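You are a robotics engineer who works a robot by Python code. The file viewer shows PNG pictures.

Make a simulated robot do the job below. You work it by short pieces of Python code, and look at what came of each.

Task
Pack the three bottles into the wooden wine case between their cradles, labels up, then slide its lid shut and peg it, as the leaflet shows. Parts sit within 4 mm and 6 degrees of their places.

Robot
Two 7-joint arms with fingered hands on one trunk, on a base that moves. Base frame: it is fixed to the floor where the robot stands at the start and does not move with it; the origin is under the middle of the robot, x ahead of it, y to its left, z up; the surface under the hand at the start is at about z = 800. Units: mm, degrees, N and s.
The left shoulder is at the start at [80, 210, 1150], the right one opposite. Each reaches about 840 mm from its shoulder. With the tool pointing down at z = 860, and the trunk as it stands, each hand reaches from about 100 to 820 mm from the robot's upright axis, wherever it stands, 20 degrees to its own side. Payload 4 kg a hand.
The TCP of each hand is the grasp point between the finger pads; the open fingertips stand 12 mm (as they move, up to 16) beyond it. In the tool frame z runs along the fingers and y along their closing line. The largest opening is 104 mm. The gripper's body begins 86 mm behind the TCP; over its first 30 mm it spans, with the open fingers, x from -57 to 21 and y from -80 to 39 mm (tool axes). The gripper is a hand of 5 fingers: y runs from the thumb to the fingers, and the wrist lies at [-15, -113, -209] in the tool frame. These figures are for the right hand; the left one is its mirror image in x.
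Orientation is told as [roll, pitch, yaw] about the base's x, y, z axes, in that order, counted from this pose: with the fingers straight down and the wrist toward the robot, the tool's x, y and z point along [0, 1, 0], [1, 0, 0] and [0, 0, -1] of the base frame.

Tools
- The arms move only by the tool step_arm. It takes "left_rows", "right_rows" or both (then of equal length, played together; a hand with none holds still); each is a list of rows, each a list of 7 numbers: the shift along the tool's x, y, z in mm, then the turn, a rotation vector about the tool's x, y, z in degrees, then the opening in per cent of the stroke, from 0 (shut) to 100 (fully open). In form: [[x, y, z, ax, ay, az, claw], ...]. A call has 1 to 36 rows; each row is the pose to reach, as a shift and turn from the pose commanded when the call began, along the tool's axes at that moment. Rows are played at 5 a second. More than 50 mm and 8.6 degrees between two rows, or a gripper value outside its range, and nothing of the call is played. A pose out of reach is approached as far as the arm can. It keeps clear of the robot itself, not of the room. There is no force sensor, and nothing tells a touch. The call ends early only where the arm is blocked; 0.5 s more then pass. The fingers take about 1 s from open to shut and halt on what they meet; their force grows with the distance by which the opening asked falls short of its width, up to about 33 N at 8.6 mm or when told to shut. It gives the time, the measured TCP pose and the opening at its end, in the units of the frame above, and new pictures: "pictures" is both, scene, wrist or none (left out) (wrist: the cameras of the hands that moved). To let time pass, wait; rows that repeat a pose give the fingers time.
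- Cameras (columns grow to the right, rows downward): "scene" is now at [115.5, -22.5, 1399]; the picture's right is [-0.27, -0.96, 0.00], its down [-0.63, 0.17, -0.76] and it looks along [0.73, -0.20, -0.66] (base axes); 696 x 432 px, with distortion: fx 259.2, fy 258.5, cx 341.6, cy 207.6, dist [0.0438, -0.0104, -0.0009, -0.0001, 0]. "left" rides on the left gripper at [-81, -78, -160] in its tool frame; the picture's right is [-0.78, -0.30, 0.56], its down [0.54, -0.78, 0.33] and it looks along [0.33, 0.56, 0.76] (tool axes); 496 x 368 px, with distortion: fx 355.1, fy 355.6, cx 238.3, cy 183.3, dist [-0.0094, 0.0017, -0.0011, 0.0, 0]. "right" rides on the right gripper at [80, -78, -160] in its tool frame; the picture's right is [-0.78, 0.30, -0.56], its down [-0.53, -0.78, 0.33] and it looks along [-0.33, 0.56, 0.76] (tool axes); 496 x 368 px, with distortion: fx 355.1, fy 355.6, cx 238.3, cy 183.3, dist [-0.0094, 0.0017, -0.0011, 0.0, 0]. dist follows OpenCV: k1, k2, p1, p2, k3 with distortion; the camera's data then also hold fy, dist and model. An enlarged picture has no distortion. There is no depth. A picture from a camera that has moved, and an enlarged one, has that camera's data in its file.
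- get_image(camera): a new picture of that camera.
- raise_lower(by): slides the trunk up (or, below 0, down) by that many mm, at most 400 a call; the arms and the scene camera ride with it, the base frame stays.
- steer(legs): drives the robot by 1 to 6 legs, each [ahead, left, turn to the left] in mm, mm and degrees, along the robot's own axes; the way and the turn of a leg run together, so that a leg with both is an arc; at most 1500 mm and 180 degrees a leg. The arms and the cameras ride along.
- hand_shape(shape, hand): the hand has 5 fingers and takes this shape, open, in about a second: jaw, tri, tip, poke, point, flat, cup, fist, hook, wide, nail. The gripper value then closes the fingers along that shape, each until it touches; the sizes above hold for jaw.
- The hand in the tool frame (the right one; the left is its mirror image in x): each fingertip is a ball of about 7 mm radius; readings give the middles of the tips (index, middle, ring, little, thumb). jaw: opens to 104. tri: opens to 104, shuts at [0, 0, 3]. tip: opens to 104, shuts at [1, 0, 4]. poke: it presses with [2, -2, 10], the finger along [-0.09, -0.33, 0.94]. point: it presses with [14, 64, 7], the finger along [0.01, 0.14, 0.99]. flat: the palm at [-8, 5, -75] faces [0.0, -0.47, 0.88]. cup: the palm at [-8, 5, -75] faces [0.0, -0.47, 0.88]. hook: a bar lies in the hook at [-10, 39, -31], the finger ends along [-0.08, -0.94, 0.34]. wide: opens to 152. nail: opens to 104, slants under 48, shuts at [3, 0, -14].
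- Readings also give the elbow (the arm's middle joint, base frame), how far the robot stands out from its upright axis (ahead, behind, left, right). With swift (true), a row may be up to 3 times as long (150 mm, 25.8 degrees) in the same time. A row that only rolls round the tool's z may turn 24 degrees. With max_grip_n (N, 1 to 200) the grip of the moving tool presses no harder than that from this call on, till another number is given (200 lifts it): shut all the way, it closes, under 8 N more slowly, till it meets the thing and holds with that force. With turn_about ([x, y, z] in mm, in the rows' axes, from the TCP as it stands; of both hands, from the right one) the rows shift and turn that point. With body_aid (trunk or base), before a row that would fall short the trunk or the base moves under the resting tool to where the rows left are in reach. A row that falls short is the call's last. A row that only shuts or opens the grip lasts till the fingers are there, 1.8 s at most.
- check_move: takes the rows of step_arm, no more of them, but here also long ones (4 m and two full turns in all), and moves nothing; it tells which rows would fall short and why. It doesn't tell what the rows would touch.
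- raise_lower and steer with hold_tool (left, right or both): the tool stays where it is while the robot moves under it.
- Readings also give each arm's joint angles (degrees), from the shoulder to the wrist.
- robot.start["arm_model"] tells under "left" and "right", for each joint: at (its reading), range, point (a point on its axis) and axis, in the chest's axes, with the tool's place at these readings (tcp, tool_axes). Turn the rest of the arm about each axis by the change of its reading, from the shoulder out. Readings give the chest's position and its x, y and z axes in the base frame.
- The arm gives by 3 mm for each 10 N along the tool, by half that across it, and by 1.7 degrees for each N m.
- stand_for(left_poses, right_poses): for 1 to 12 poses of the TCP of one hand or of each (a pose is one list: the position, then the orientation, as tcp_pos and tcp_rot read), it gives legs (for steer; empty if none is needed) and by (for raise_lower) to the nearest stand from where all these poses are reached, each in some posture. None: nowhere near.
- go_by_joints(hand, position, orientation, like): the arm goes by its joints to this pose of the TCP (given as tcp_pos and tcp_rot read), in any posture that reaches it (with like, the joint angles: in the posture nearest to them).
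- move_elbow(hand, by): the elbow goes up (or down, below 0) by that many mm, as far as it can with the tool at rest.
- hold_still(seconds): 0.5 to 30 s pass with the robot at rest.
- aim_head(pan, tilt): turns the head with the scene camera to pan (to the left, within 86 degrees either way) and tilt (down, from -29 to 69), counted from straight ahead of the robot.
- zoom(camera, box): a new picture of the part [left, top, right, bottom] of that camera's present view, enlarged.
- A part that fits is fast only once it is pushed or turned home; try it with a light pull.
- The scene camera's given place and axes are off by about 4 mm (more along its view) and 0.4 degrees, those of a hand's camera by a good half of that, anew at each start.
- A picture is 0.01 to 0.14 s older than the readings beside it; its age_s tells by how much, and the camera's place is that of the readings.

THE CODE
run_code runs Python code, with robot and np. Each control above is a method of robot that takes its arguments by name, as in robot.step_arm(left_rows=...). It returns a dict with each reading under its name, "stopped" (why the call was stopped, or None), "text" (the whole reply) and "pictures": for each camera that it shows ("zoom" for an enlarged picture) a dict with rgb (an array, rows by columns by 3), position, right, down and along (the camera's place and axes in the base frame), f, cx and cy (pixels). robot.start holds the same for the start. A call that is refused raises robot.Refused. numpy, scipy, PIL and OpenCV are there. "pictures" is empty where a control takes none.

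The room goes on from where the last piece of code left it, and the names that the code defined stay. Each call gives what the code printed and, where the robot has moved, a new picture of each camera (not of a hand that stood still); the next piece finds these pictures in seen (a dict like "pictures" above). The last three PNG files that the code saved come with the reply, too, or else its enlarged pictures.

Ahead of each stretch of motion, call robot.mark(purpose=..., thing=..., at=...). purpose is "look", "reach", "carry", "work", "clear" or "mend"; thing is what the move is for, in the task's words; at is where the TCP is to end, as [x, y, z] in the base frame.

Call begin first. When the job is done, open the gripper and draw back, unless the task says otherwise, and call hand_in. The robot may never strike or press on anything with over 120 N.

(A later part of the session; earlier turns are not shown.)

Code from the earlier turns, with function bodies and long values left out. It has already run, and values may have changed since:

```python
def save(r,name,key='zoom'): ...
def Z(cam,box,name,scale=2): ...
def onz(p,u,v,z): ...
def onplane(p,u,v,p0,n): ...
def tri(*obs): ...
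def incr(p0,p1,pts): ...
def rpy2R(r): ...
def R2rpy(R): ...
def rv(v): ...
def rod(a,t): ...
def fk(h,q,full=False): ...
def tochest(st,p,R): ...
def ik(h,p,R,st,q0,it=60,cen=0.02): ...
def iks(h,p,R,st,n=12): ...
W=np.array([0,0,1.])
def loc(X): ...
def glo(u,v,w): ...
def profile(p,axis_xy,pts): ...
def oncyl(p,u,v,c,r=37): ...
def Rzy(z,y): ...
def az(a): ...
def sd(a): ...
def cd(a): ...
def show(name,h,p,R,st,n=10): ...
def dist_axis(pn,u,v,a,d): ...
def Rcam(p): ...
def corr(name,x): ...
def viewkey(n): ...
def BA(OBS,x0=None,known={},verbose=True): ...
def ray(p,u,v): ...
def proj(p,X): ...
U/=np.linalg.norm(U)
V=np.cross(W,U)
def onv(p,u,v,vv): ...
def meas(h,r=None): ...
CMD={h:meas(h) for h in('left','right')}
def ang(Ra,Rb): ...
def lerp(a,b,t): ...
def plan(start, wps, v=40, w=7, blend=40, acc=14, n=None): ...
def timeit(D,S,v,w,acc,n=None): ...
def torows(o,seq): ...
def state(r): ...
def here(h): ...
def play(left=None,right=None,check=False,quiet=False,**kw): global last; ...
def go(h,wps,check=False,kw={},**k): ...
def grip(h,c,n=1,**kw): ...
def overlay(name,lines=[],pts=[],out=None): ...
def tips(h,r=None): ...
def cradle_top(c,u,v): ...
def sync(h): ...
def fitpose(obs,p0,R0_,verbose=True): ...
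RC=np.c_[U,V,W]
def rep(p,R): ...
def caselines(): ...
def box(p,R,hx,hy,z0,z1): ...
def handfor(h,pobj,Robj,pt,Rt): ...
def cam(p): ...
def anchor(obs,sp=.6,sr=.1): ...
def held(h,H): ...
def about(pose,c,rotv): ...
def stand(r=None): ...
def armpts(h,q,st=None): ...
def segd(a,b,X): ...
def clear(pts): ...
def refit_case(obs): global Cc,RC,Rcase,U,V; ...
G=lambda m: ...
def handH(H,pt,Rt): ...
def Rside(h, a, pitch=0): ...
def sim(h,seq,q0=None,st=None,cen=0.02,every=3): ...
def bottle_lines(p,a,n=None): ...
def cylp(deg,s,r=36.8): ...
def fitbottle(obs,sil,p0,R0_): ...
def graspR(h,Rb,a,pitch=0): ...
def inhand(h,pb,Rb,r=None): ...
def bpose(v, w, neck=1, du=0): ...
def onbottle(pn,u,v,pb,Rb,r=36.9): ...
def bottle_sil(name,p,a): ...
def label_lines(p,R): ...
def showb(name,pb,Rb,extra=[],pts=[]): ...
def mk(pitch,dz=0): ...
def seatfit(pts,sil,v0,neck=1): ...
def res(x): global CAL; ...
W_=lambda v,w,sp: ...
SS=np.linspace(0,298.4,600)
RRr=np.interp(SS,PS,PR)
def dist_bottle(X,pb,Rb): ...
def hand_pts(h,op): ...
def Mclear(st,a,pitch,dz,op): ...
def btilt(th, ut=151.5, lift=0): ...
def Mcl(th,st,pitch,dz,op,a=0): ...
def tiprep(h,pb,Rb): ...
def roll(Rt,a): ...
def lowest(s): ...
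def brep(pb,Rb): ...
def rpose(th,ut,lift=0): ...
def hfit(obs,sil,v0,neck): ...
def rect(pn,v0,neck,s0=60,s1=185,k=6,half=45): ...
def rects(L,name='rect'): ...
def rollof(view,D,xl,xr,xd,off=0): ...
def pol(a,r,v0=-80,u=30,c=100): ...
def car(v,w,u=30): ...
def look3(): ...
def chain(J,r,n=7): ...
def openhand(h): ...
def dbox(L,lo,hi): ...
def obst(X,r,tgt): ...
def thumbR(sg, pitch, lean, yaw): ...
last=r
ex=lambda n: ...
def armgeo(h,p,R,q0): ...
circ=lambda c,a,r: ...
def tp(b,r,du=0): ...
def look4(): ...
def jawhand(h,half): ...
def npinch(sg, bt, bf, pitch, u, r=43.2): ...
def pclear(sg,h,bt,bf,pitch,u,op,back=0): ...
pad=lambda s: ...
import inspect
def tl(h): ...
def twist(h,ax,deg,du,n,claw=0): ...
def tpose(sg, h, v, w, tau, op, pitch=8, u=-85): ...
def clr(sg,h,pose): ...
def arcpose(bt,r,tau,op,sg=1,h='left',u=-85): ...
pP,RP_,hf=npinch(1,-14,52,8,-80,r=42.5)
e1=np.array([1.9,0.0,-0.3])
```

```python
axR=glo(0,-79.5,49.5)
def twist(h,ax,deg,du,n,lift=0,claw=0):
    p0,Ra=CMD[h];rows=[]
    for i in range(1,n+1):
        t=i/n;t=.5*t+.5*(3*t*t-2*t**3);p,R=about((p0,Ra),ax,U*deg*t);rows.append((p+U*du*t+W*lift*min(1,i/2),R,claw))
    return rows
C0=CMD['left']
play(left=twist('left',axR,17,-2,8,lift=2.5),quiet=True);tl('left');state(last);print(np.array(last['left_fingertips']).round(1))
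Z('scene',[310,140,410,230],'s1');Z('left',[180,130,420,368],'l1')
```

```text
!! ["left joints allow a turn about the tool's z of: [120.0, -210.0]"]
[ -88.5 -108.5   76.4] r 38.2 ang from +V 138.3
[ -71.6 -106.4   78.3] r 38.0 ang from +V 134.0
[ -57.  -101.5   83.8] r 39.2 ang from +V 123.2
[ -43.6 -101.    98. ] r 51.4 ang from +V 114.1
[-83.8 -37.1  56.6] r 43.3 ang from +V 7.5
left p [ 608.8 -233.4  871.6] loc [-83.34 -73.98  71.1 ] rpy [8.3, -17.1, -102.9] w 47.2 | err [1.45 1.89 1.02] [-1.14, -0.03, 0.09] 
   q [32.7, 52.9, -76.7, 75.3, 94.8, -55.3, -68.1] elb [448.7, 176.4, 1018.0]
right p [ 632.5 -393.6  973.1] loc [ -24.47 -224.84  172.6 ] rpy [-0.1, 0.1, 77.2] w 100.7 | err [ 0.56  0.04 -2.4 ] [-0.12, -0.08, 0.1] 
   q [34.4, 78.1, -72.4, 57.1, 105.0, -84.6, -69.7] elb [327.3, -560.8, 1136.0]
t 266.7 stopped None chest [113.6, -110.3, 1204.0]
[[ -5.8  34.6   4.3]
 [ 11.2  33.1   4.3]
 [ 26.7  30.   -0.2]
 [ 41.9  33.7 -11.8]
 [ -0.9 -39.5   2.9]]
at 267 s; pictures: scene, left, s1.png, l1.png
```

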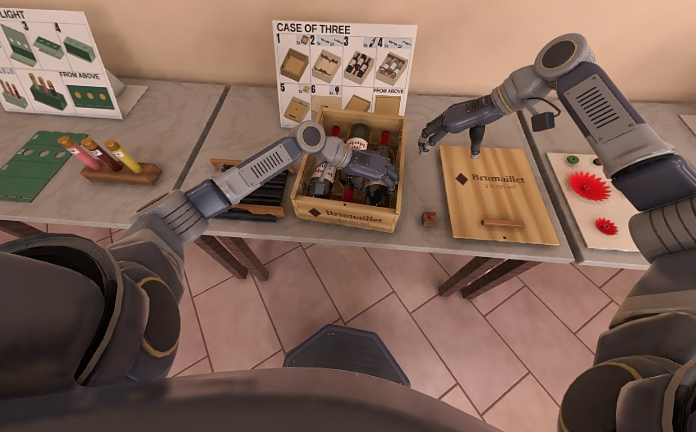

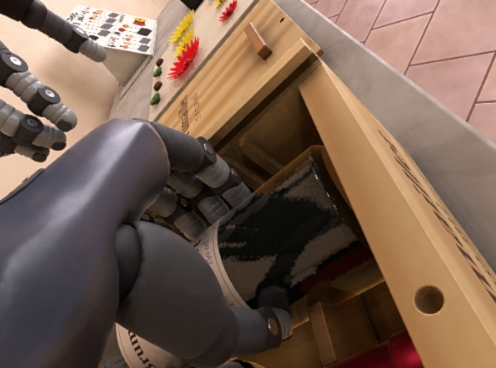

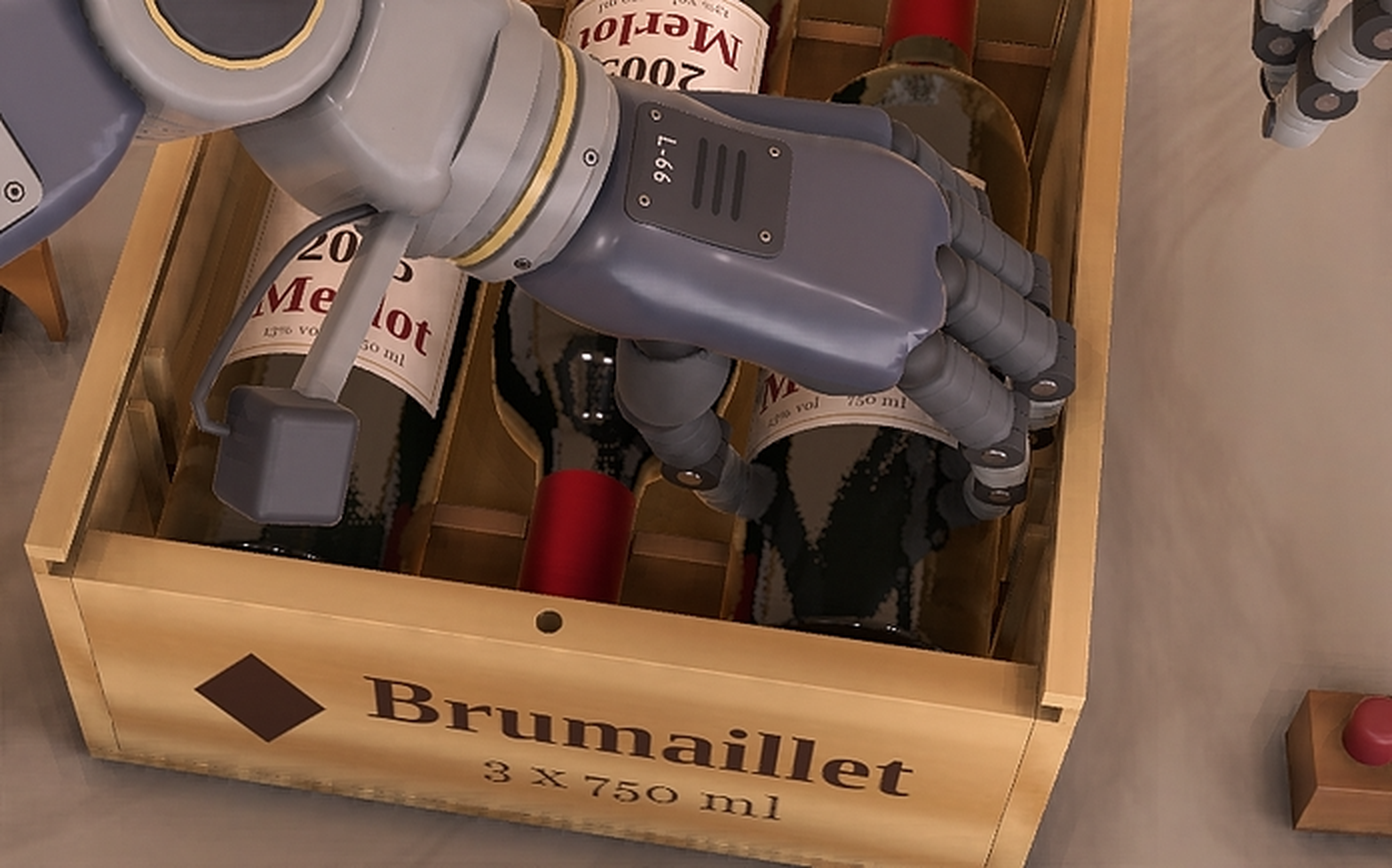

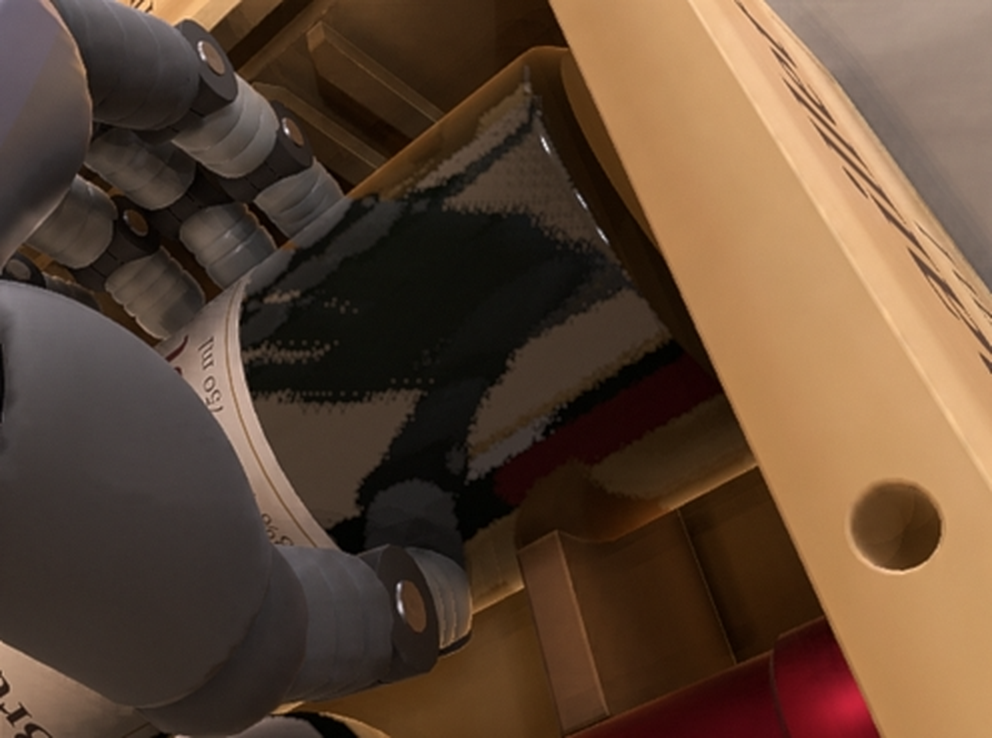

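```python
def regrip(h,sg,bt,bf,u,e,op=70,pitch=8,dw=0):
    p,R,hf=npinch(sg,bt,bf,pitch,u,r=42);p=p-e+W*dw;a=(CMD[h][0],CMD[h][1],58);b=(p,R,op)
    rows=[(a[0],a[1],58)]
    for t in(.2,.45,.7,.9,1):
        q=lerp(a,b,t);rows.append((q[0]+sg*V*1.5*np.sin(np.pi*t),q[1],58+(op-58)*min(1,t*1.6)))
    return rows
rows=regrip('left',1,-18,48,-80,np.array([1.5,-0.3,0.2]),dw=-1)
for r_ in rows: print(clr(1,'left',(r_[0]+np.array([1.5,-0.3,0.2]),r_[1],r_[2])))
play(left=rows+[(rows[-1][0],rows[-1][1],0)]*3,quiet=True);tl('left');state(last);print(np.array(last['left_fingertips']).round(1))
Z('scene',[310,140,410,230],'s1');Z('left',[180,130,420,368],'l1')
```

```text
{'M': 12.7, 'wall': -3.4, 'thumbR': -4.5, 'fingR': -2.3, 'crad': 11, 'other': 69}
{'M': 9.1, 'wall': -1.2, 'thumbR': -2.2, 'fingR': -1.7, 'crad': 10, 'other': 64}
{'M': 4.9, 'wall': 0.9, 'thumbR': 0.5, 'fingR': -0.6, 'crad': 9, 'other': 55}
{'M': 1.6, 'wall': 3.0, 'thumbR': 2.0, 'fingR': 0.4, 'crad': 8, 'other': 43}
{'M': -0.2, 'wall': 4.1, 'thumbR': 1.6, 'fingR': 0.1, 'crad': 8, 'other': 32}
{'M': -1.2, 'wall': 4.6, 'thumbR': 1.4, 'fingR': -0.0, 'crad': 7, 'other': 27}
!! ["left joints allow a turn about the tool's z of: [110.0, -40.0]"]
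[ -86.2 -104.    76.9] r 35.3 ang from +V 132.8
[ -69.5 -102.8   78.6] r 35.8 ang from +V 129.6
[-53.3 -97.7  84.2] r 37.6 ang from +V 118.1
[-40.8 -96.   98.9] r 50.5 ang from +V 108.5
[-80.1 -37.1  37.3] r 45.1 ang from +V -17.7
left p [ 611.9 -231.3  862.5] loc [-80.79 -71.24  62.  ] rpy [8.1, -32.6, -103.0] w 63.7 | err [1.42 0.7  0.18] [0.37, -0.17, -0.04] 
   q [34.9, 43.1, -69.4, 67.6, 108.4, -59.0, -88.9] elb [413.2, 171.0, 981.0]
right p [ 632.6 -394.8  972.3] loc [ -24.1  -225.99  171.8 ] rpy [-0.1, 0.0, 77.1] w 100.7 | err [ 0.66 -1.16 -3.2 ] [-0.02, -0.1, 0.0] 
   q [34.4, 78.0, -72.4, 57.0, 104.9, -84.5, -69.8] elb [326.4, -559.2, 1138.0]
t 270.4 stopped None chest [113.8, -110.8, 1205.2]
[[ -6.   35.6   4.3]
 [ 10.8  35.5   4.6]
 [ 27.9  34.2  -0.5]
 [ 42.1  40.7 -11.9]
 [  0.3 -42.1   2.5]]
at 270 s; pictures: scene, left, s1.png, l1.png
```

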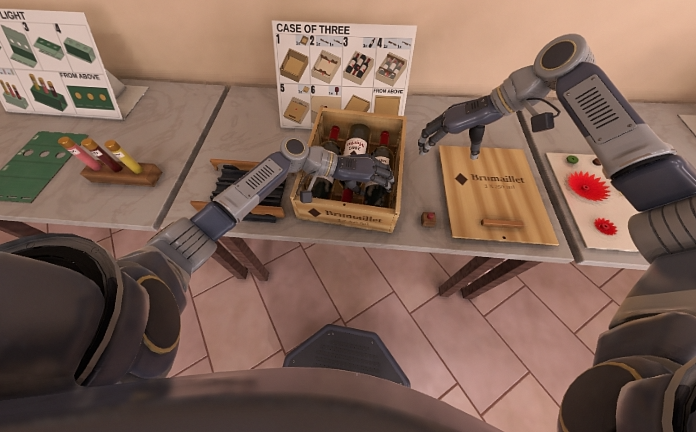

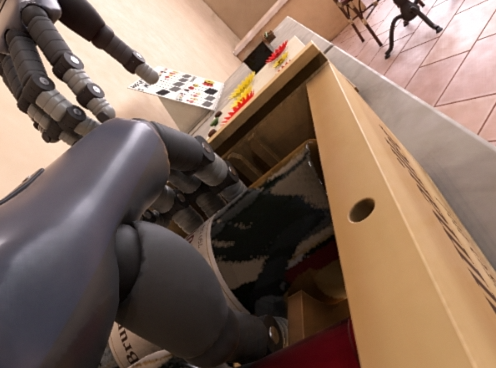

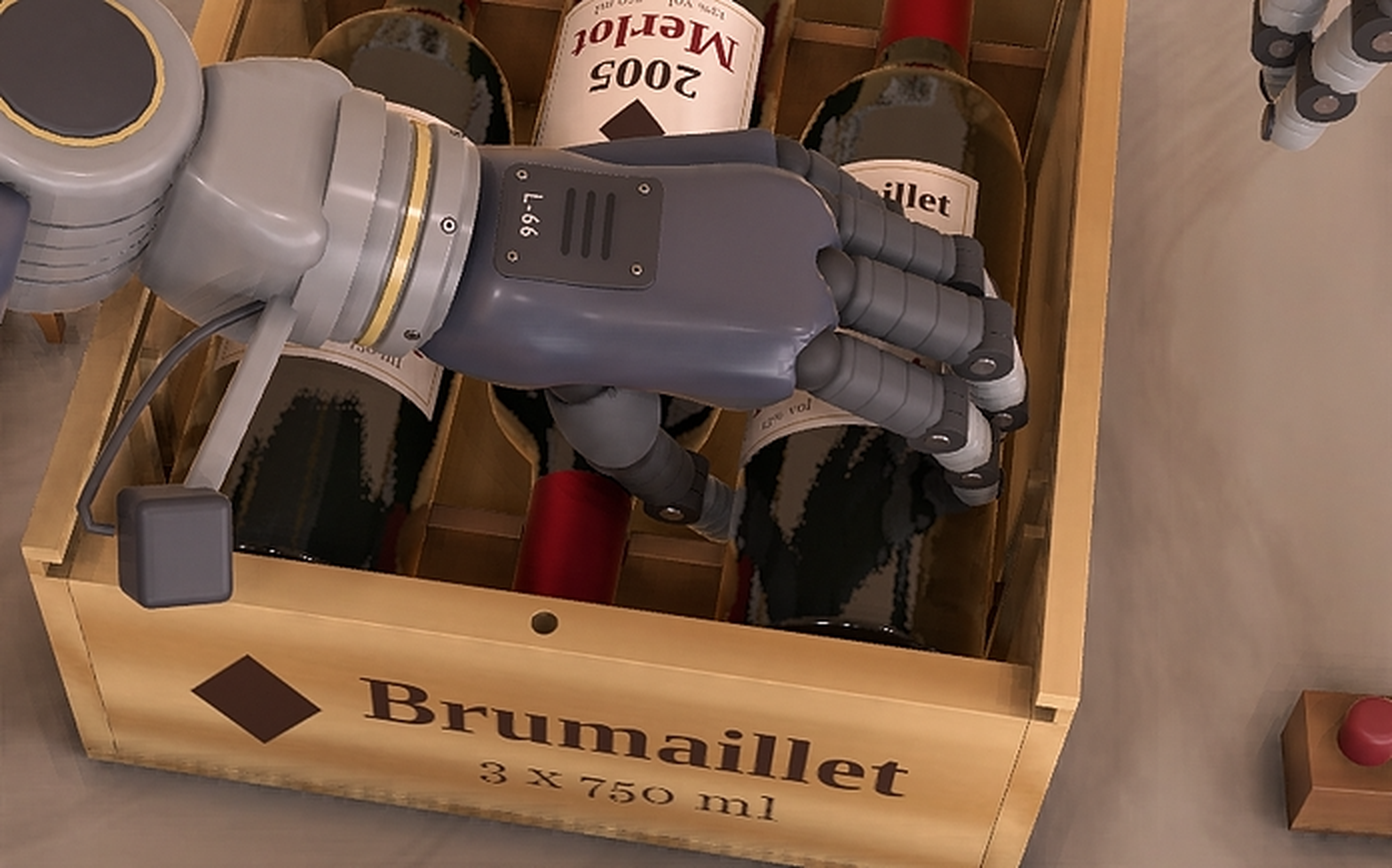

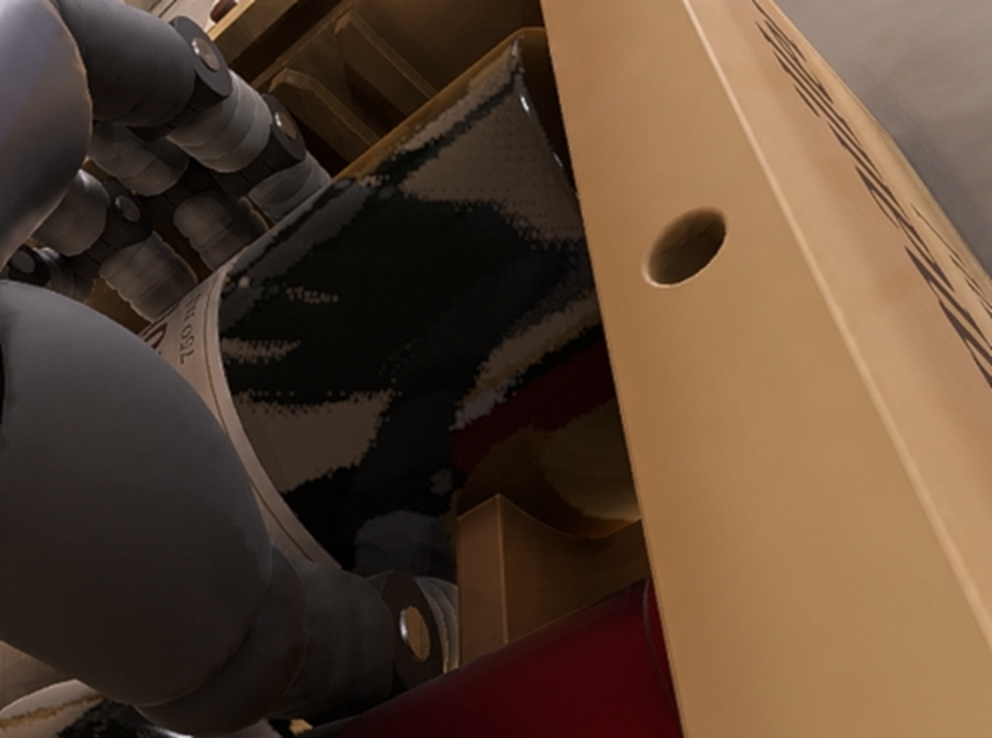

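```python
play(left=twist('left',axR,2,0,2),quiet=True);tl('left');state(last);print(np.array(last['left_fingertips']).round(1))
Z('scene',[310,140,410,230],'s1');Z('left',[180,130,420,368],'l1')
```

```text
!! ["left joints allow a turn about the tool's z of: [110.0, -40.0]"]
[ -85.6 -104.8   77. ] r 35.9 ang from +V 133.6
[ -69.6 -103.8   78. ] r 36.0 ang from +V 131.3
[-53.3 -98.9  83.8] r 37.8 ang from +V 120.0
[-40.6 -95.1  95.8] r 47.3 ang from +V 108.7
[-79.7 -37.2  37.5] r 44.9 ang from +V -17.5
left p [ 611.9 -231.8  862.8] loc [-80.68 -71.72  62.3 ] rpy [8.1, -31.1, -103.3] w 61.8 | err [1.51 0.62 0.23] [-0.12, -0.06, -0.34] 
   q [34.7, 44.0, -70.0, 68.1, 107.3, -58.7, -87.3] elb [416.4, 167.3, 984.0]
right p [ 632.7 -394.9  972.2] loc [ -23.98 -226.06  171.7 ] rpy [-0.1, 0.0, 77.1] w 100.7 | err [ 0.76 -1.26 -3.3 ] [-0.02, -0.1, 0.0] 
   q [34.4, 78.0, -72.5, 57.0, 104.9, -84.5, -69.8] elb [326.4, -559.2, 1138.0]
t 271.1 stopped None chest [113.9, -110.8, 1205.2]
[[ -5.3  35.9   3.8]
 [ 10.8  35.5   4.6]
 [ 27.9  34.2  -0.5]
 [ 42.2  37.1 -10.9]
 [  0.3 -42.4   3.5]]
at 272 s; pictures: scene, s1.png, l1.png
```

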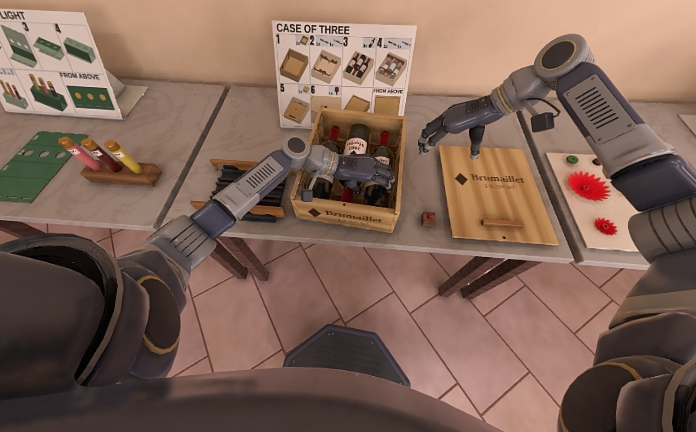

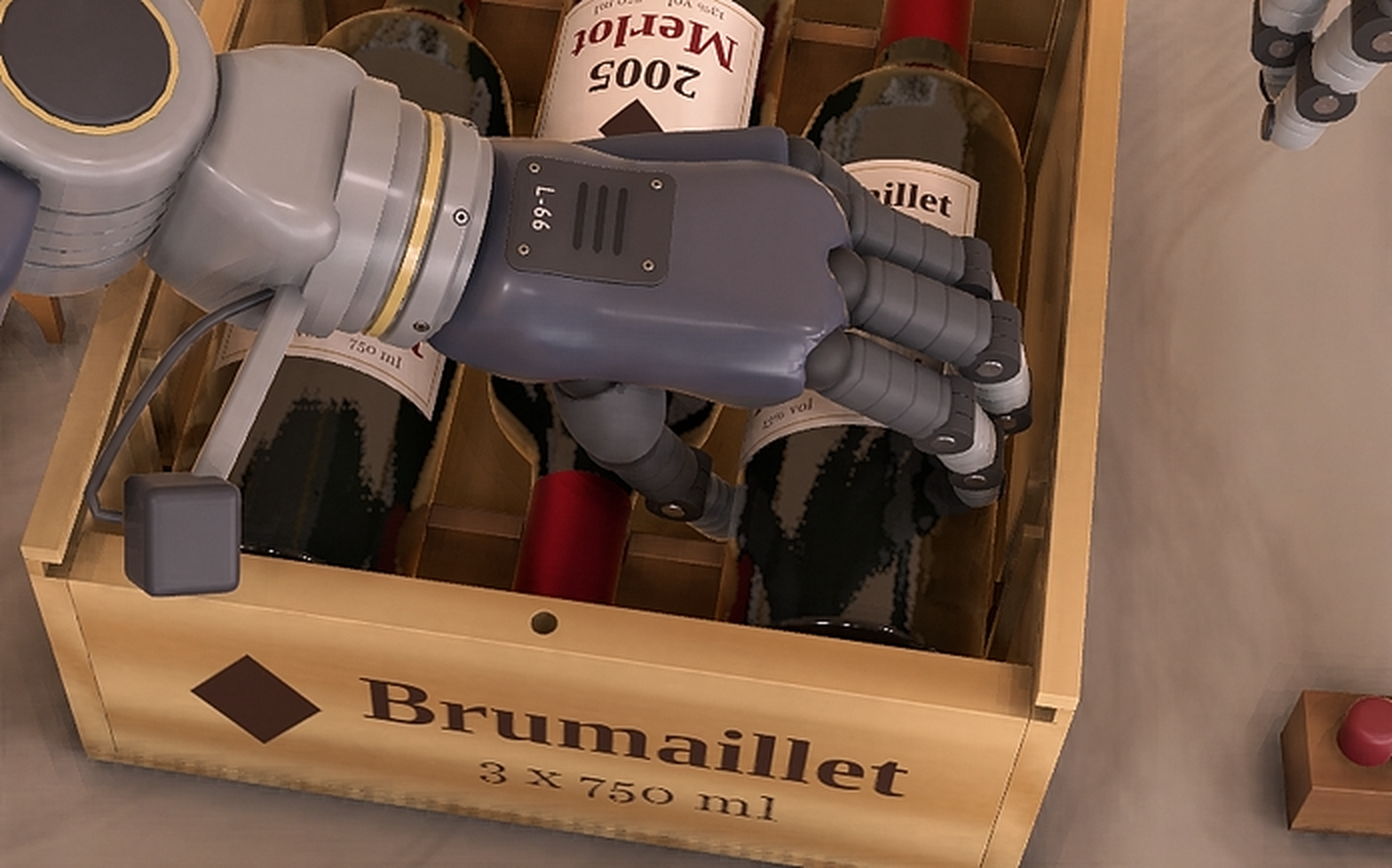

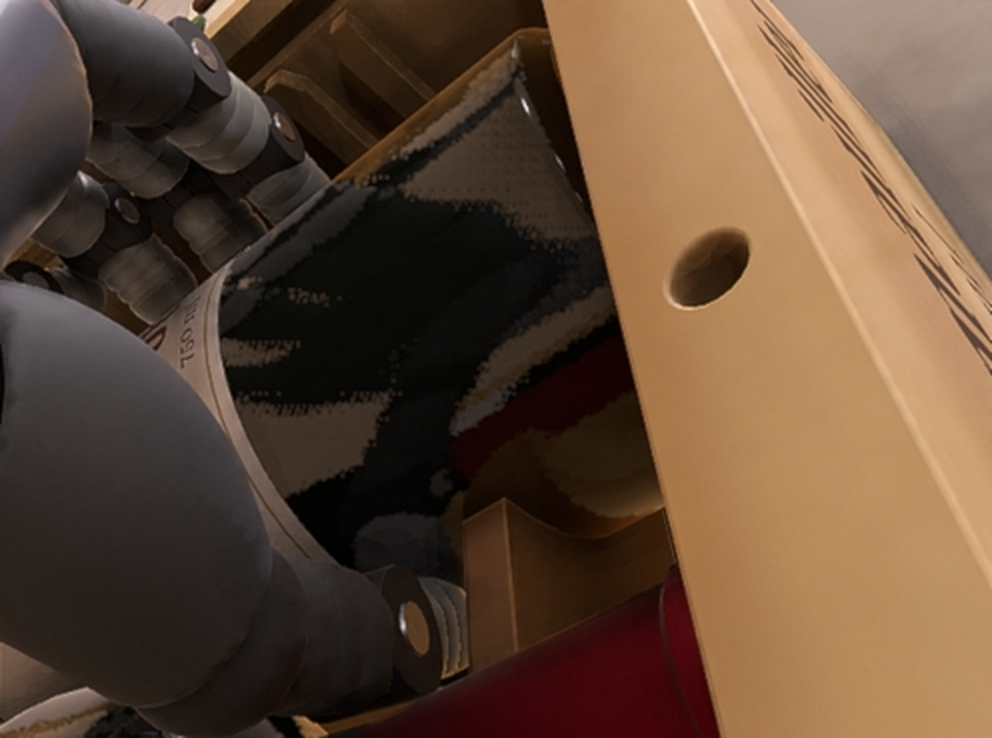

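```python
axR=glo(0,-78.5,49)
play(left=twist('left',axR,16,-1,7,lift=2),quiet=True);tl('left');state(last);print(np.array(last['left_fingertips']).round(1))
Z('scene',[310,140,410,230],'s1');Z('left',[180,130,420,368],'l1')
```

```text
!! ["left joints allow a turn about the tool's z of: [120.0, -210.0]"]
[ -86.9 -108.2   74.2] r 36.5 ang from +V 140.6
[ -69.5 -106.3   76.4] r 36.6 ang from +V 135.9
[ -55.2 -102.9   82.2] r 38.7 ang from +V 126.2
[ -41.5 -104.3   95.6] r 50.8 ang from +V 118.6
[-80.7 -37.5  54.1] r 42.6 ang from +V 4.2
left p [ 610.6 -233.1  869.1] loc [-81.66 -73.28  68.6 ] rpy [8.5, -17.0, -102.6] w 48.9 | err [2.04 2.83 3.43] [-2.06, -0.03, 0.44] 
   q [32.6, 53.4, -77.5, 74.7, 95.5, -54.5, -68.5] elb [451.5, 173.1, 1024.3]
right p [ 631.6 -393.2  973.6] loc [ -25.43 -224.65  173.1 ] rpy [-0.2, 0.1, 77.2] w 100.7 | err [-0.34  0.44 -1.9 ] [-0.14, -0.17, 0.1] 
   q [34.4, 77.9, -72.5, 57.0, 104.9, -84.5, -69.8] elb [326.4, -559.2, 1138.0]
t 273.3 stopped None chest [113.5, -109.6, 1204.7]
[[ -6.1  35.    4. ]
 [ 11.5  33.9   3.9]
 [ 26.7  32.4  -0.4]
 [ 42.   37.8 -10.6]
 [  0.6 -38.4   3.5]]
at 273 s; pictures: scene, left, s1.png, l1.png
```

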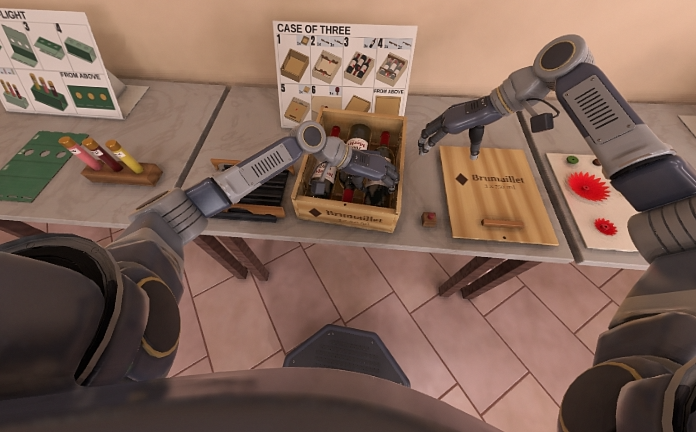

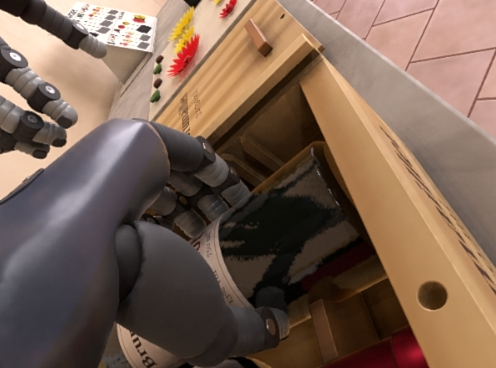

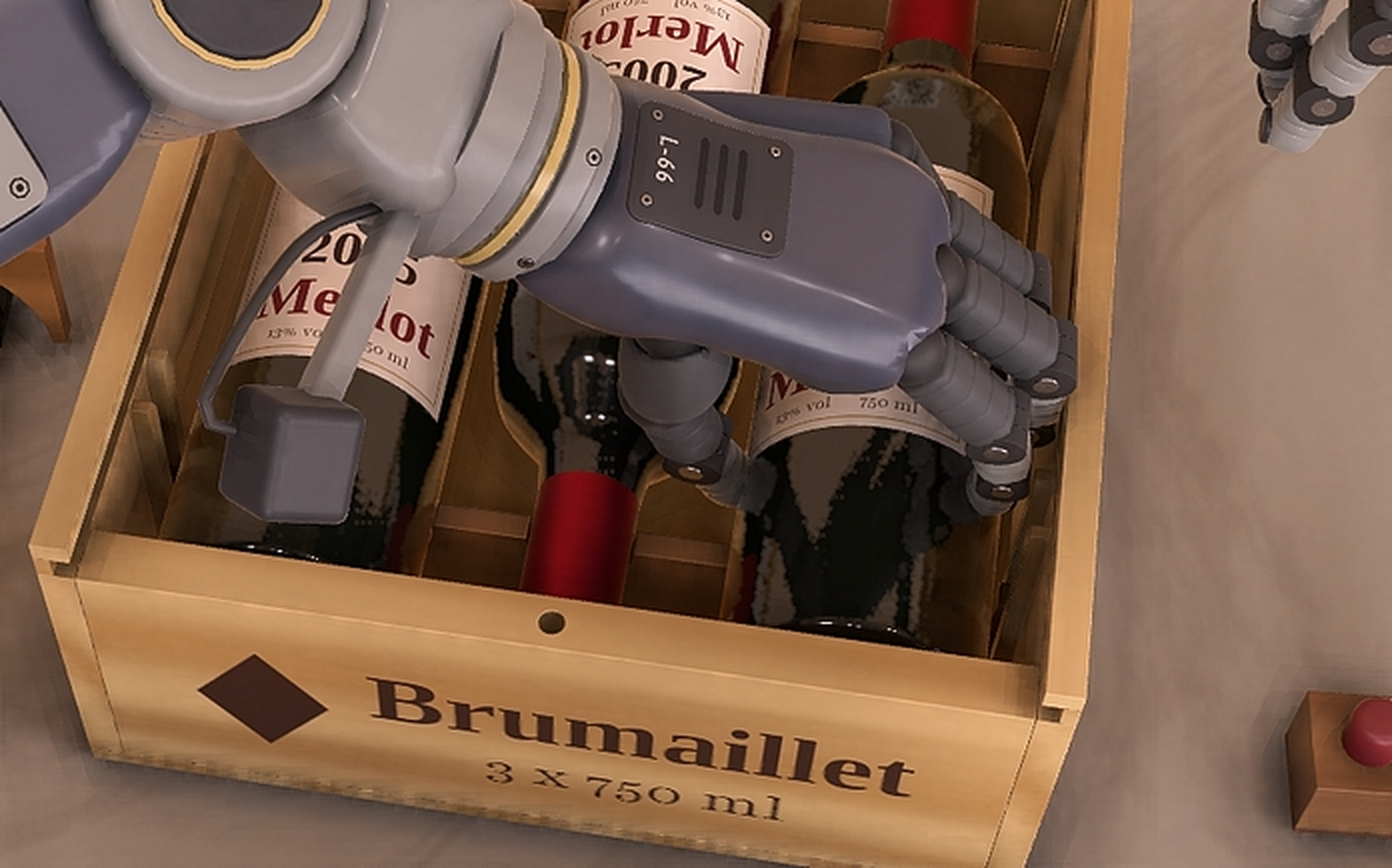

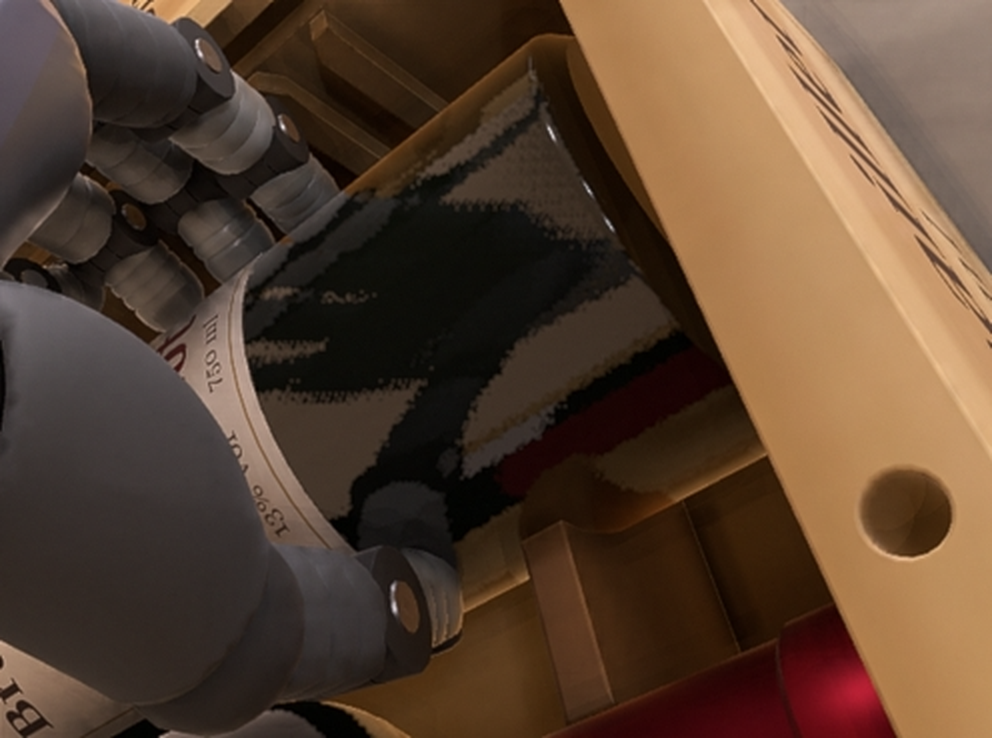

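```python
def regrip(h,sg,bt,bf,u,e,op=71,pitch=8,dw=0,back=2):
    p,R,hf=npinch(sg,bt,bf,pitch,u,r=42);p=p-e+W*dw
    pa,Ra=about(CMD[h],glo(0,-80*sg,51),-U*sg*back);a=(pa+sg*V*back,Ra,63);b=(p,R,op)
    rows=[a,a]
    for t in(.25,.55,.85,1):
        q=lerp(a,b,t);rows.append((q[0]+sg*V*1*np.sin(np.pi*t),q[1],63+(op-63)*min(1,t*1.6)))
    return rows
rows=regrip('left',1,-15,52,-80,np.array([1.5,0,0.2]))
play(left=rows+[(rows[-1][0],rows[-1][1],0)]*4,quiet=True);tl('left');state(last);print(np.array(last['left_fingertips']).round(1))
Z('scene',[310,140,410,230],'s0')
axR=glo(0,-78,49.5)
play(left=twist('left',axR,15,-1,7,lift=0),quiet=True);tl('left');state(last);print(np.array(last['left_fingertips']).round(1))
Z('scene',[310,140,410,230],'s1');Z('left',[180,130,420,368],'l1')
```

```text
!! ["left joints allow a turn about the tool's z of: [110.0, -40.0]"]
[ -88.1 -101.6   81.1] r 37.1 ang from +V 125.7
[ -71.  -100.8   84.4] r 39.4 ang from +V 121.9
[-54.7 -95.4  87.5] r 39.6 ang from +V 112.9
[-42.3 -86.   98.3] r 47.7 ang from +V 97.2
[-80.8 -36.9  41.3] r 44.2 ang from +V -12.8
left p [ 610.9 -229.3  866.8] loc [-82.21 -69.51  66.3 ] rpy [8.2, -33.3, -103.1] w 55.6 | err [0.09 1.58 1.5 ] [0.16, -0.21, -0.09] 
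   q [35.3, 42.6, -68.7, 67.9, 108.4, -59.7, -89.1] elb [411.4, 168.2, 978.1]
right p [ 631.3 -393.4  972.2] loc [ -25.68 -224.91  171.7 ] rpy [-0.1, 0.0, 77.1] w 100.7 | err [-0.64  0.24 -3.3 ] [-0.02, -0.1, 0.0] 
   q [34.4, 78.0, -72.5, 57.1, 104.9, -84.5, -69.7] elb [326.4, -559.2, 1138.0]
t 276.8 stopped None chest [113.0, -112.3, 1204.5]
[[ -6.5  35.    4.4]
 [ 10.9  36.1   3.6]
 [ 27.8  33.2   0.4]
 [ 42.1  31.2 -11.9]
 [  0.9 -41.    3.2]]
!! ["left joints allow a turn about the tool's z of: [120.0, -220.0]"]
[ -86.7 -109.1   74.8] r 37.6 ang from +V 140.7
[ -70.2 -108.5   77.5] r 38.9 ang from +V 137.1
[ -55.8 -103.8   82.2] r 39.3 ang from +V 127.3
[-42.6 -96.6  95.1] r 47.1 ang from +V 110.7
[-80.5 -38.   51.2] r 42.0 ang from +V 0.3
left p [ 609.8 -234.4  867.8] loc [-82.15 -74.73  67.3 ] rpy [8.5, -19.8, -103.2] w 52.5 | err [0.9  0.34 1.22] [-1.37, -0.17, -0.13] 
   q [33.6, 51.1, -76.0, 74.1, 97.6, -55.2, -72.5] elb [443.0, 178.2, 1010.6]
right p [ 632.9 -395.2  973.2] loc [ -23.72 -226.31  172.7 ] rpy [-0.2, 0.0, 77.2] w 100.7 | err [ 0.96 -1.56 -2.3 ] [-0.04, -0.19, 0.1] 
   q [34.5, 78.0, -72.4, 57.2, 104.9, -84.5, -69.6] elb [324.5, -561.1, 1135.5]
t 278.4 stopped None chest [114.4, -109.7, 1204.4]
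[[ -5.   34.9   3.9]
 [ 11.7  35.2   3.6]
 [ 26.8  32.3  -0.3]
 [ 42.   29.8 -12.7]
 [  1.  -40.    2.9]]
at 278 s; pictures: scene, left, s0.png, s1.png, l1.png
```

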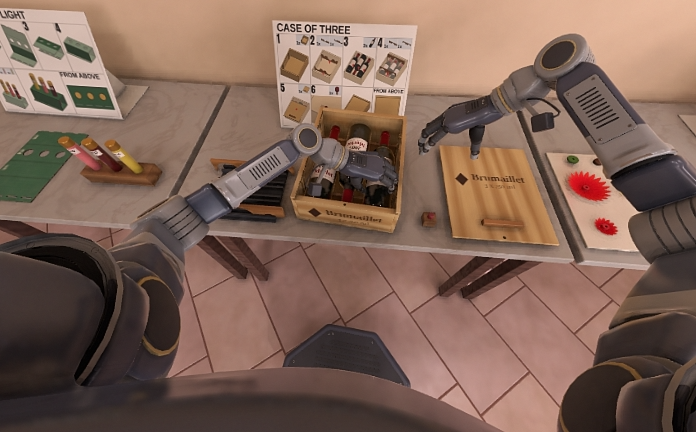

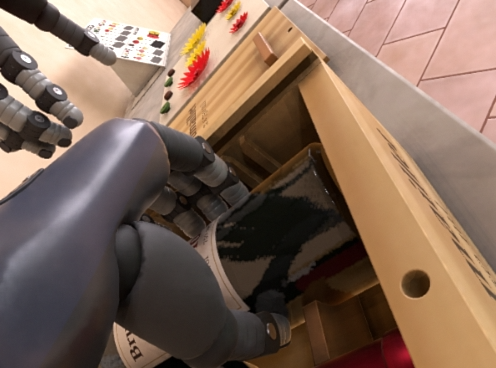

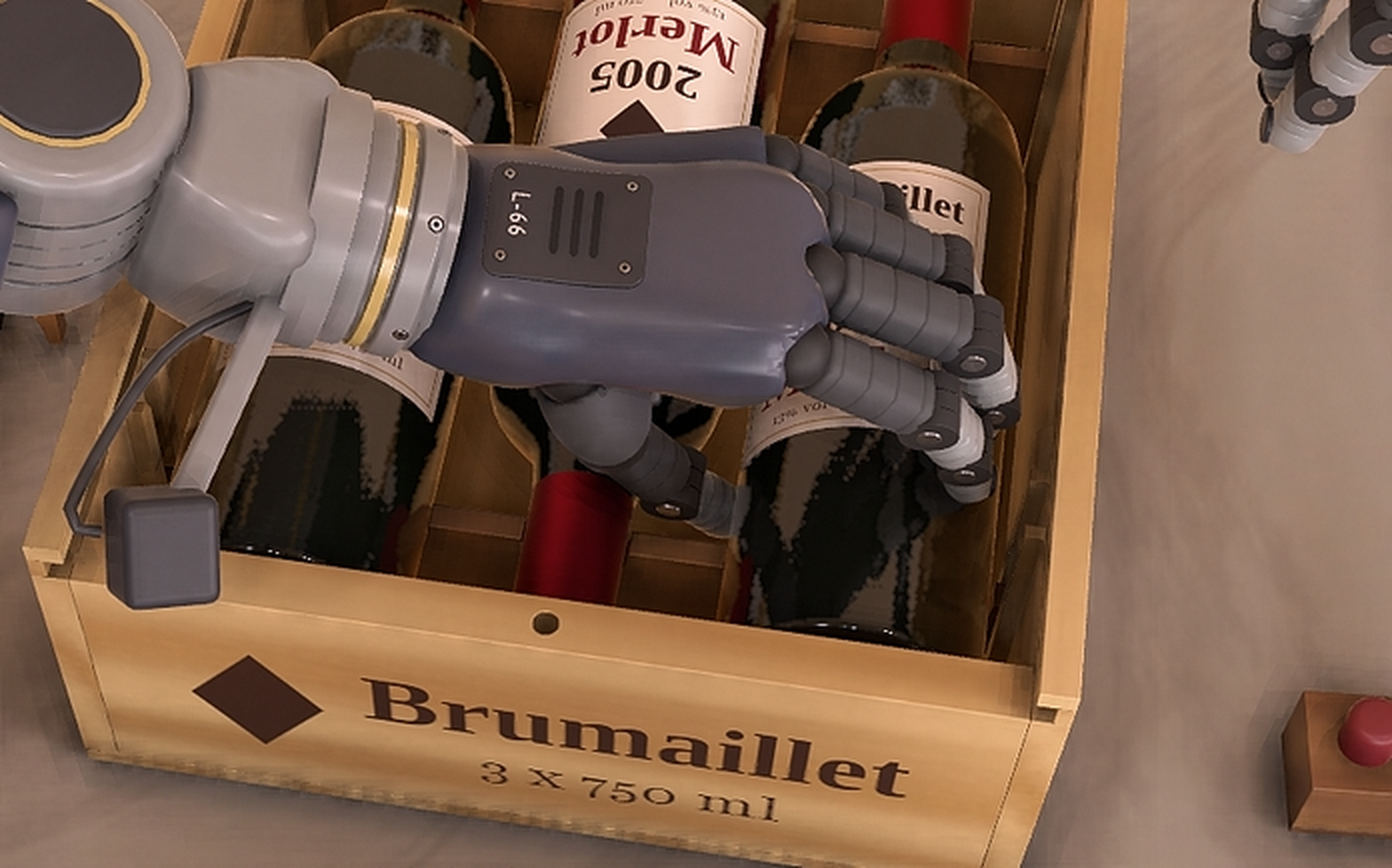

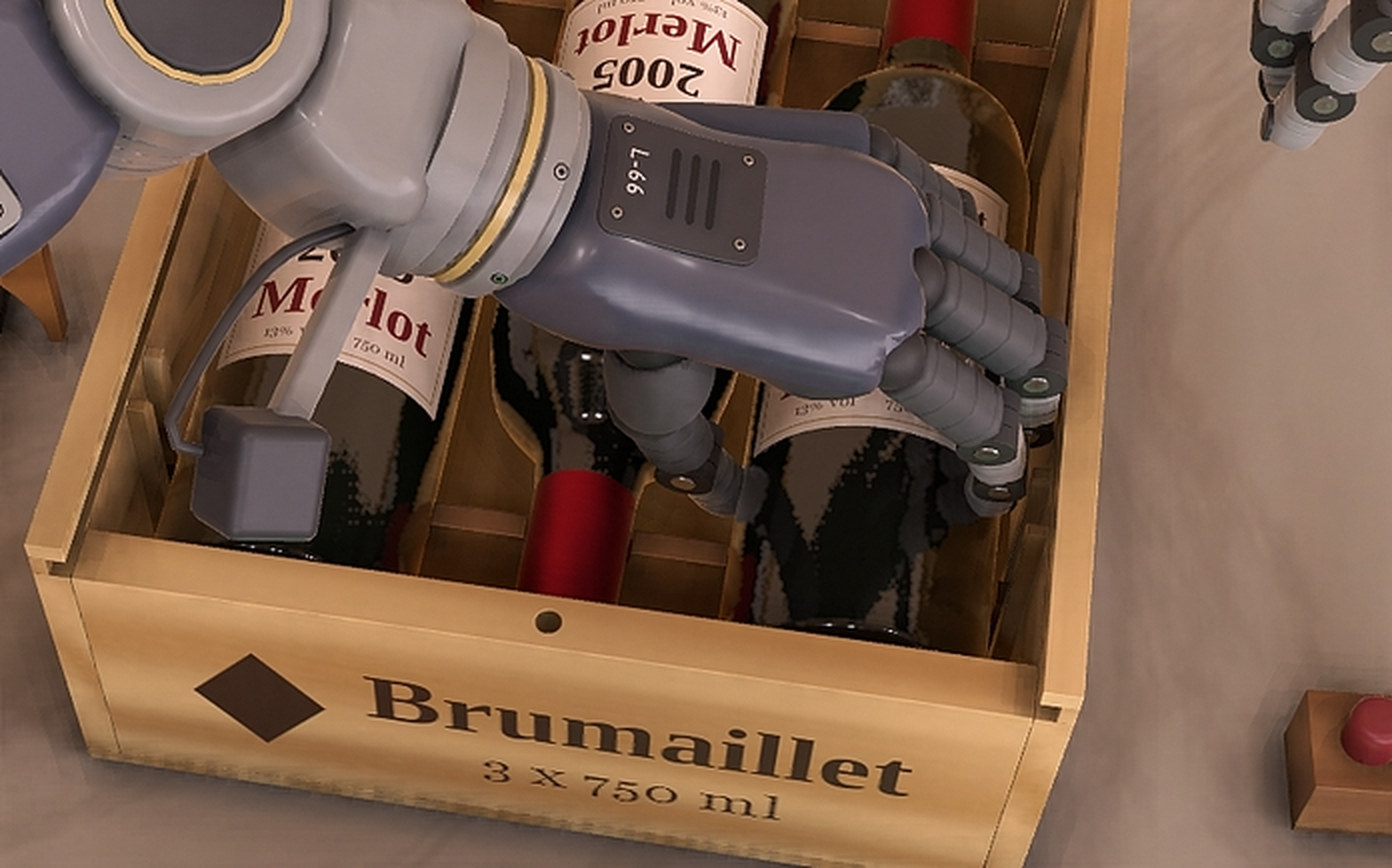

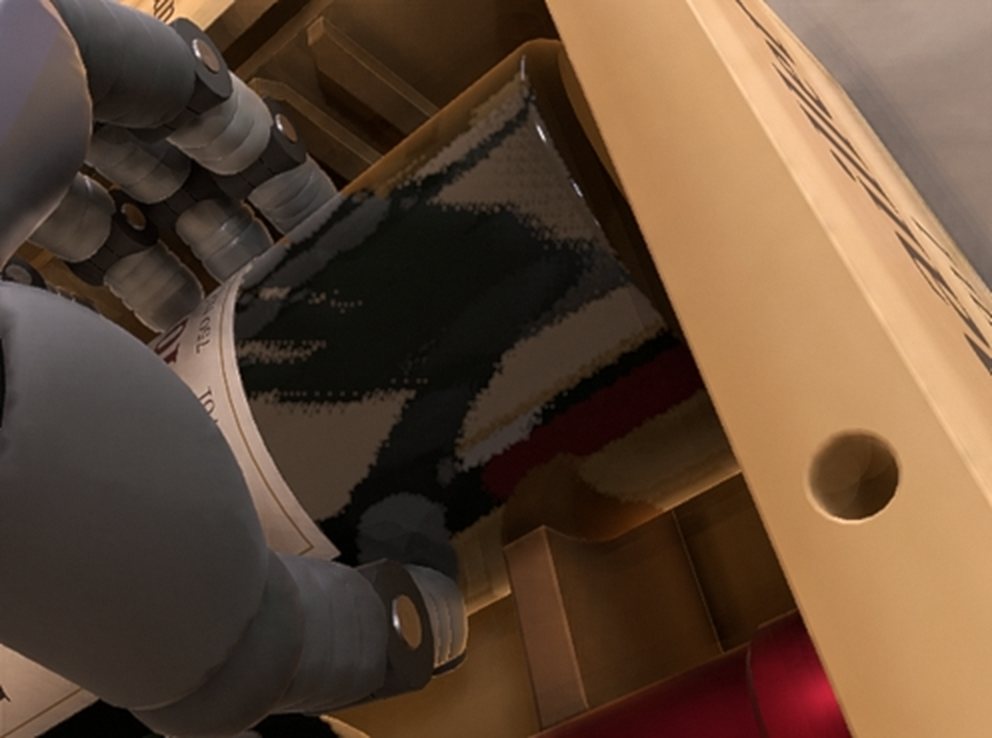

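```python
def oncyl(pn,px,v0,w0=51,r=36.8):
    o=cam(pn)['position'];d=ray(pn,px)
    if isinstance(d,tuple): d=d[1]
    ol=loc(o);dl=d@RC;a=dl[1]**2+dl[2]**2;b=2*((ol[1]-v0)*dl[1]+(ol[2]-w0)*dl[2]);c=(ol[1]-v0)**2+(ol[2]-w0)**2-r*r
    t=(-b-np.sqrt(max(b*b-4*a*c,0)))/2/a;X=ol+t*dl
    return round(X[0],1),round(np.degrees(np.arctan2(X[1]-v0,X[2]-w0)),1)
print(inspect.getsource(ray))
print('left cam lower-left corner',oncyl('l1',(340,555),-80))
Z('scene',[365,150,395,200],'s2');Z('scene',[310,150,345,200],'s3')
rects([('s1',-80,1),('s1',80,1)],'rect1')
```

```text
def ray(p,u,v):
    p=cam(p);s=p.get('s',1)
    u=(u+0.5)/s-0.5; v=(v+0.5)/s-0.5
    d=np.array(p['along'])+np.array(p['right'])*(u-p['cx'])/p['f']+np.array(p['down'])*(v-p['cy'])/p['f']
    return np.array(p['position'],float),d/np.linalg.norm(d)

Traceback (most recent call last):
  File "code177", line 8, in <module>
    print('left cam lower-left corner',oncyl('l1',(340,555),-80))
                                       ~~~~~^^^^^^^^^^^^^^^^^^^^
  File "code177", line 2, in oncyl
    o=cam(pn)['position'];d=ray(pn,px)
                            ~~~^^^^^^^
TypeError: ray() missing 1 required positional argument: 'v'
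at 278 s; pictures: none, as the robot has not moved
```

```python
def oncyl(pn,px,v0,w0=51,r=36.8):
    o,d=ray(pn,*px);ol=loc(o);dl=d@RC;a=dl[1]**2+dl[2]**2;b=2*((ol[1]-v0)*dl[1]+(ol[2]-w0)*dl[2]);c=(ol[1]-v0)**2+(ol[2]-w0)**2-r*r
    t=(-b-np.sqrt(max(b*b-4*a*c,0)))/2/a;X=ol+t*dl
    return round(float(X[0]),1),round(float(np.degrees(np.arctan2(X[1]-v0,X[2]-w0))),1)
print('left cam lower-left corner',oncyl('l1',(340,555),-80))
Z('scene',[360,150,392,197],'s2',1);Z('scene',[318,150,350,197],'s3',1)
rects([('s1',-80,1),('s1',80,1)],'rect1')
```

```text
left cam lower-left corner (-76.6, 71.8)
s1 -80 view 2.4 D 584
s1 80 view -13.0 D 599
at 278 s; pictures: s2.png, s3.png, rect1.png
```

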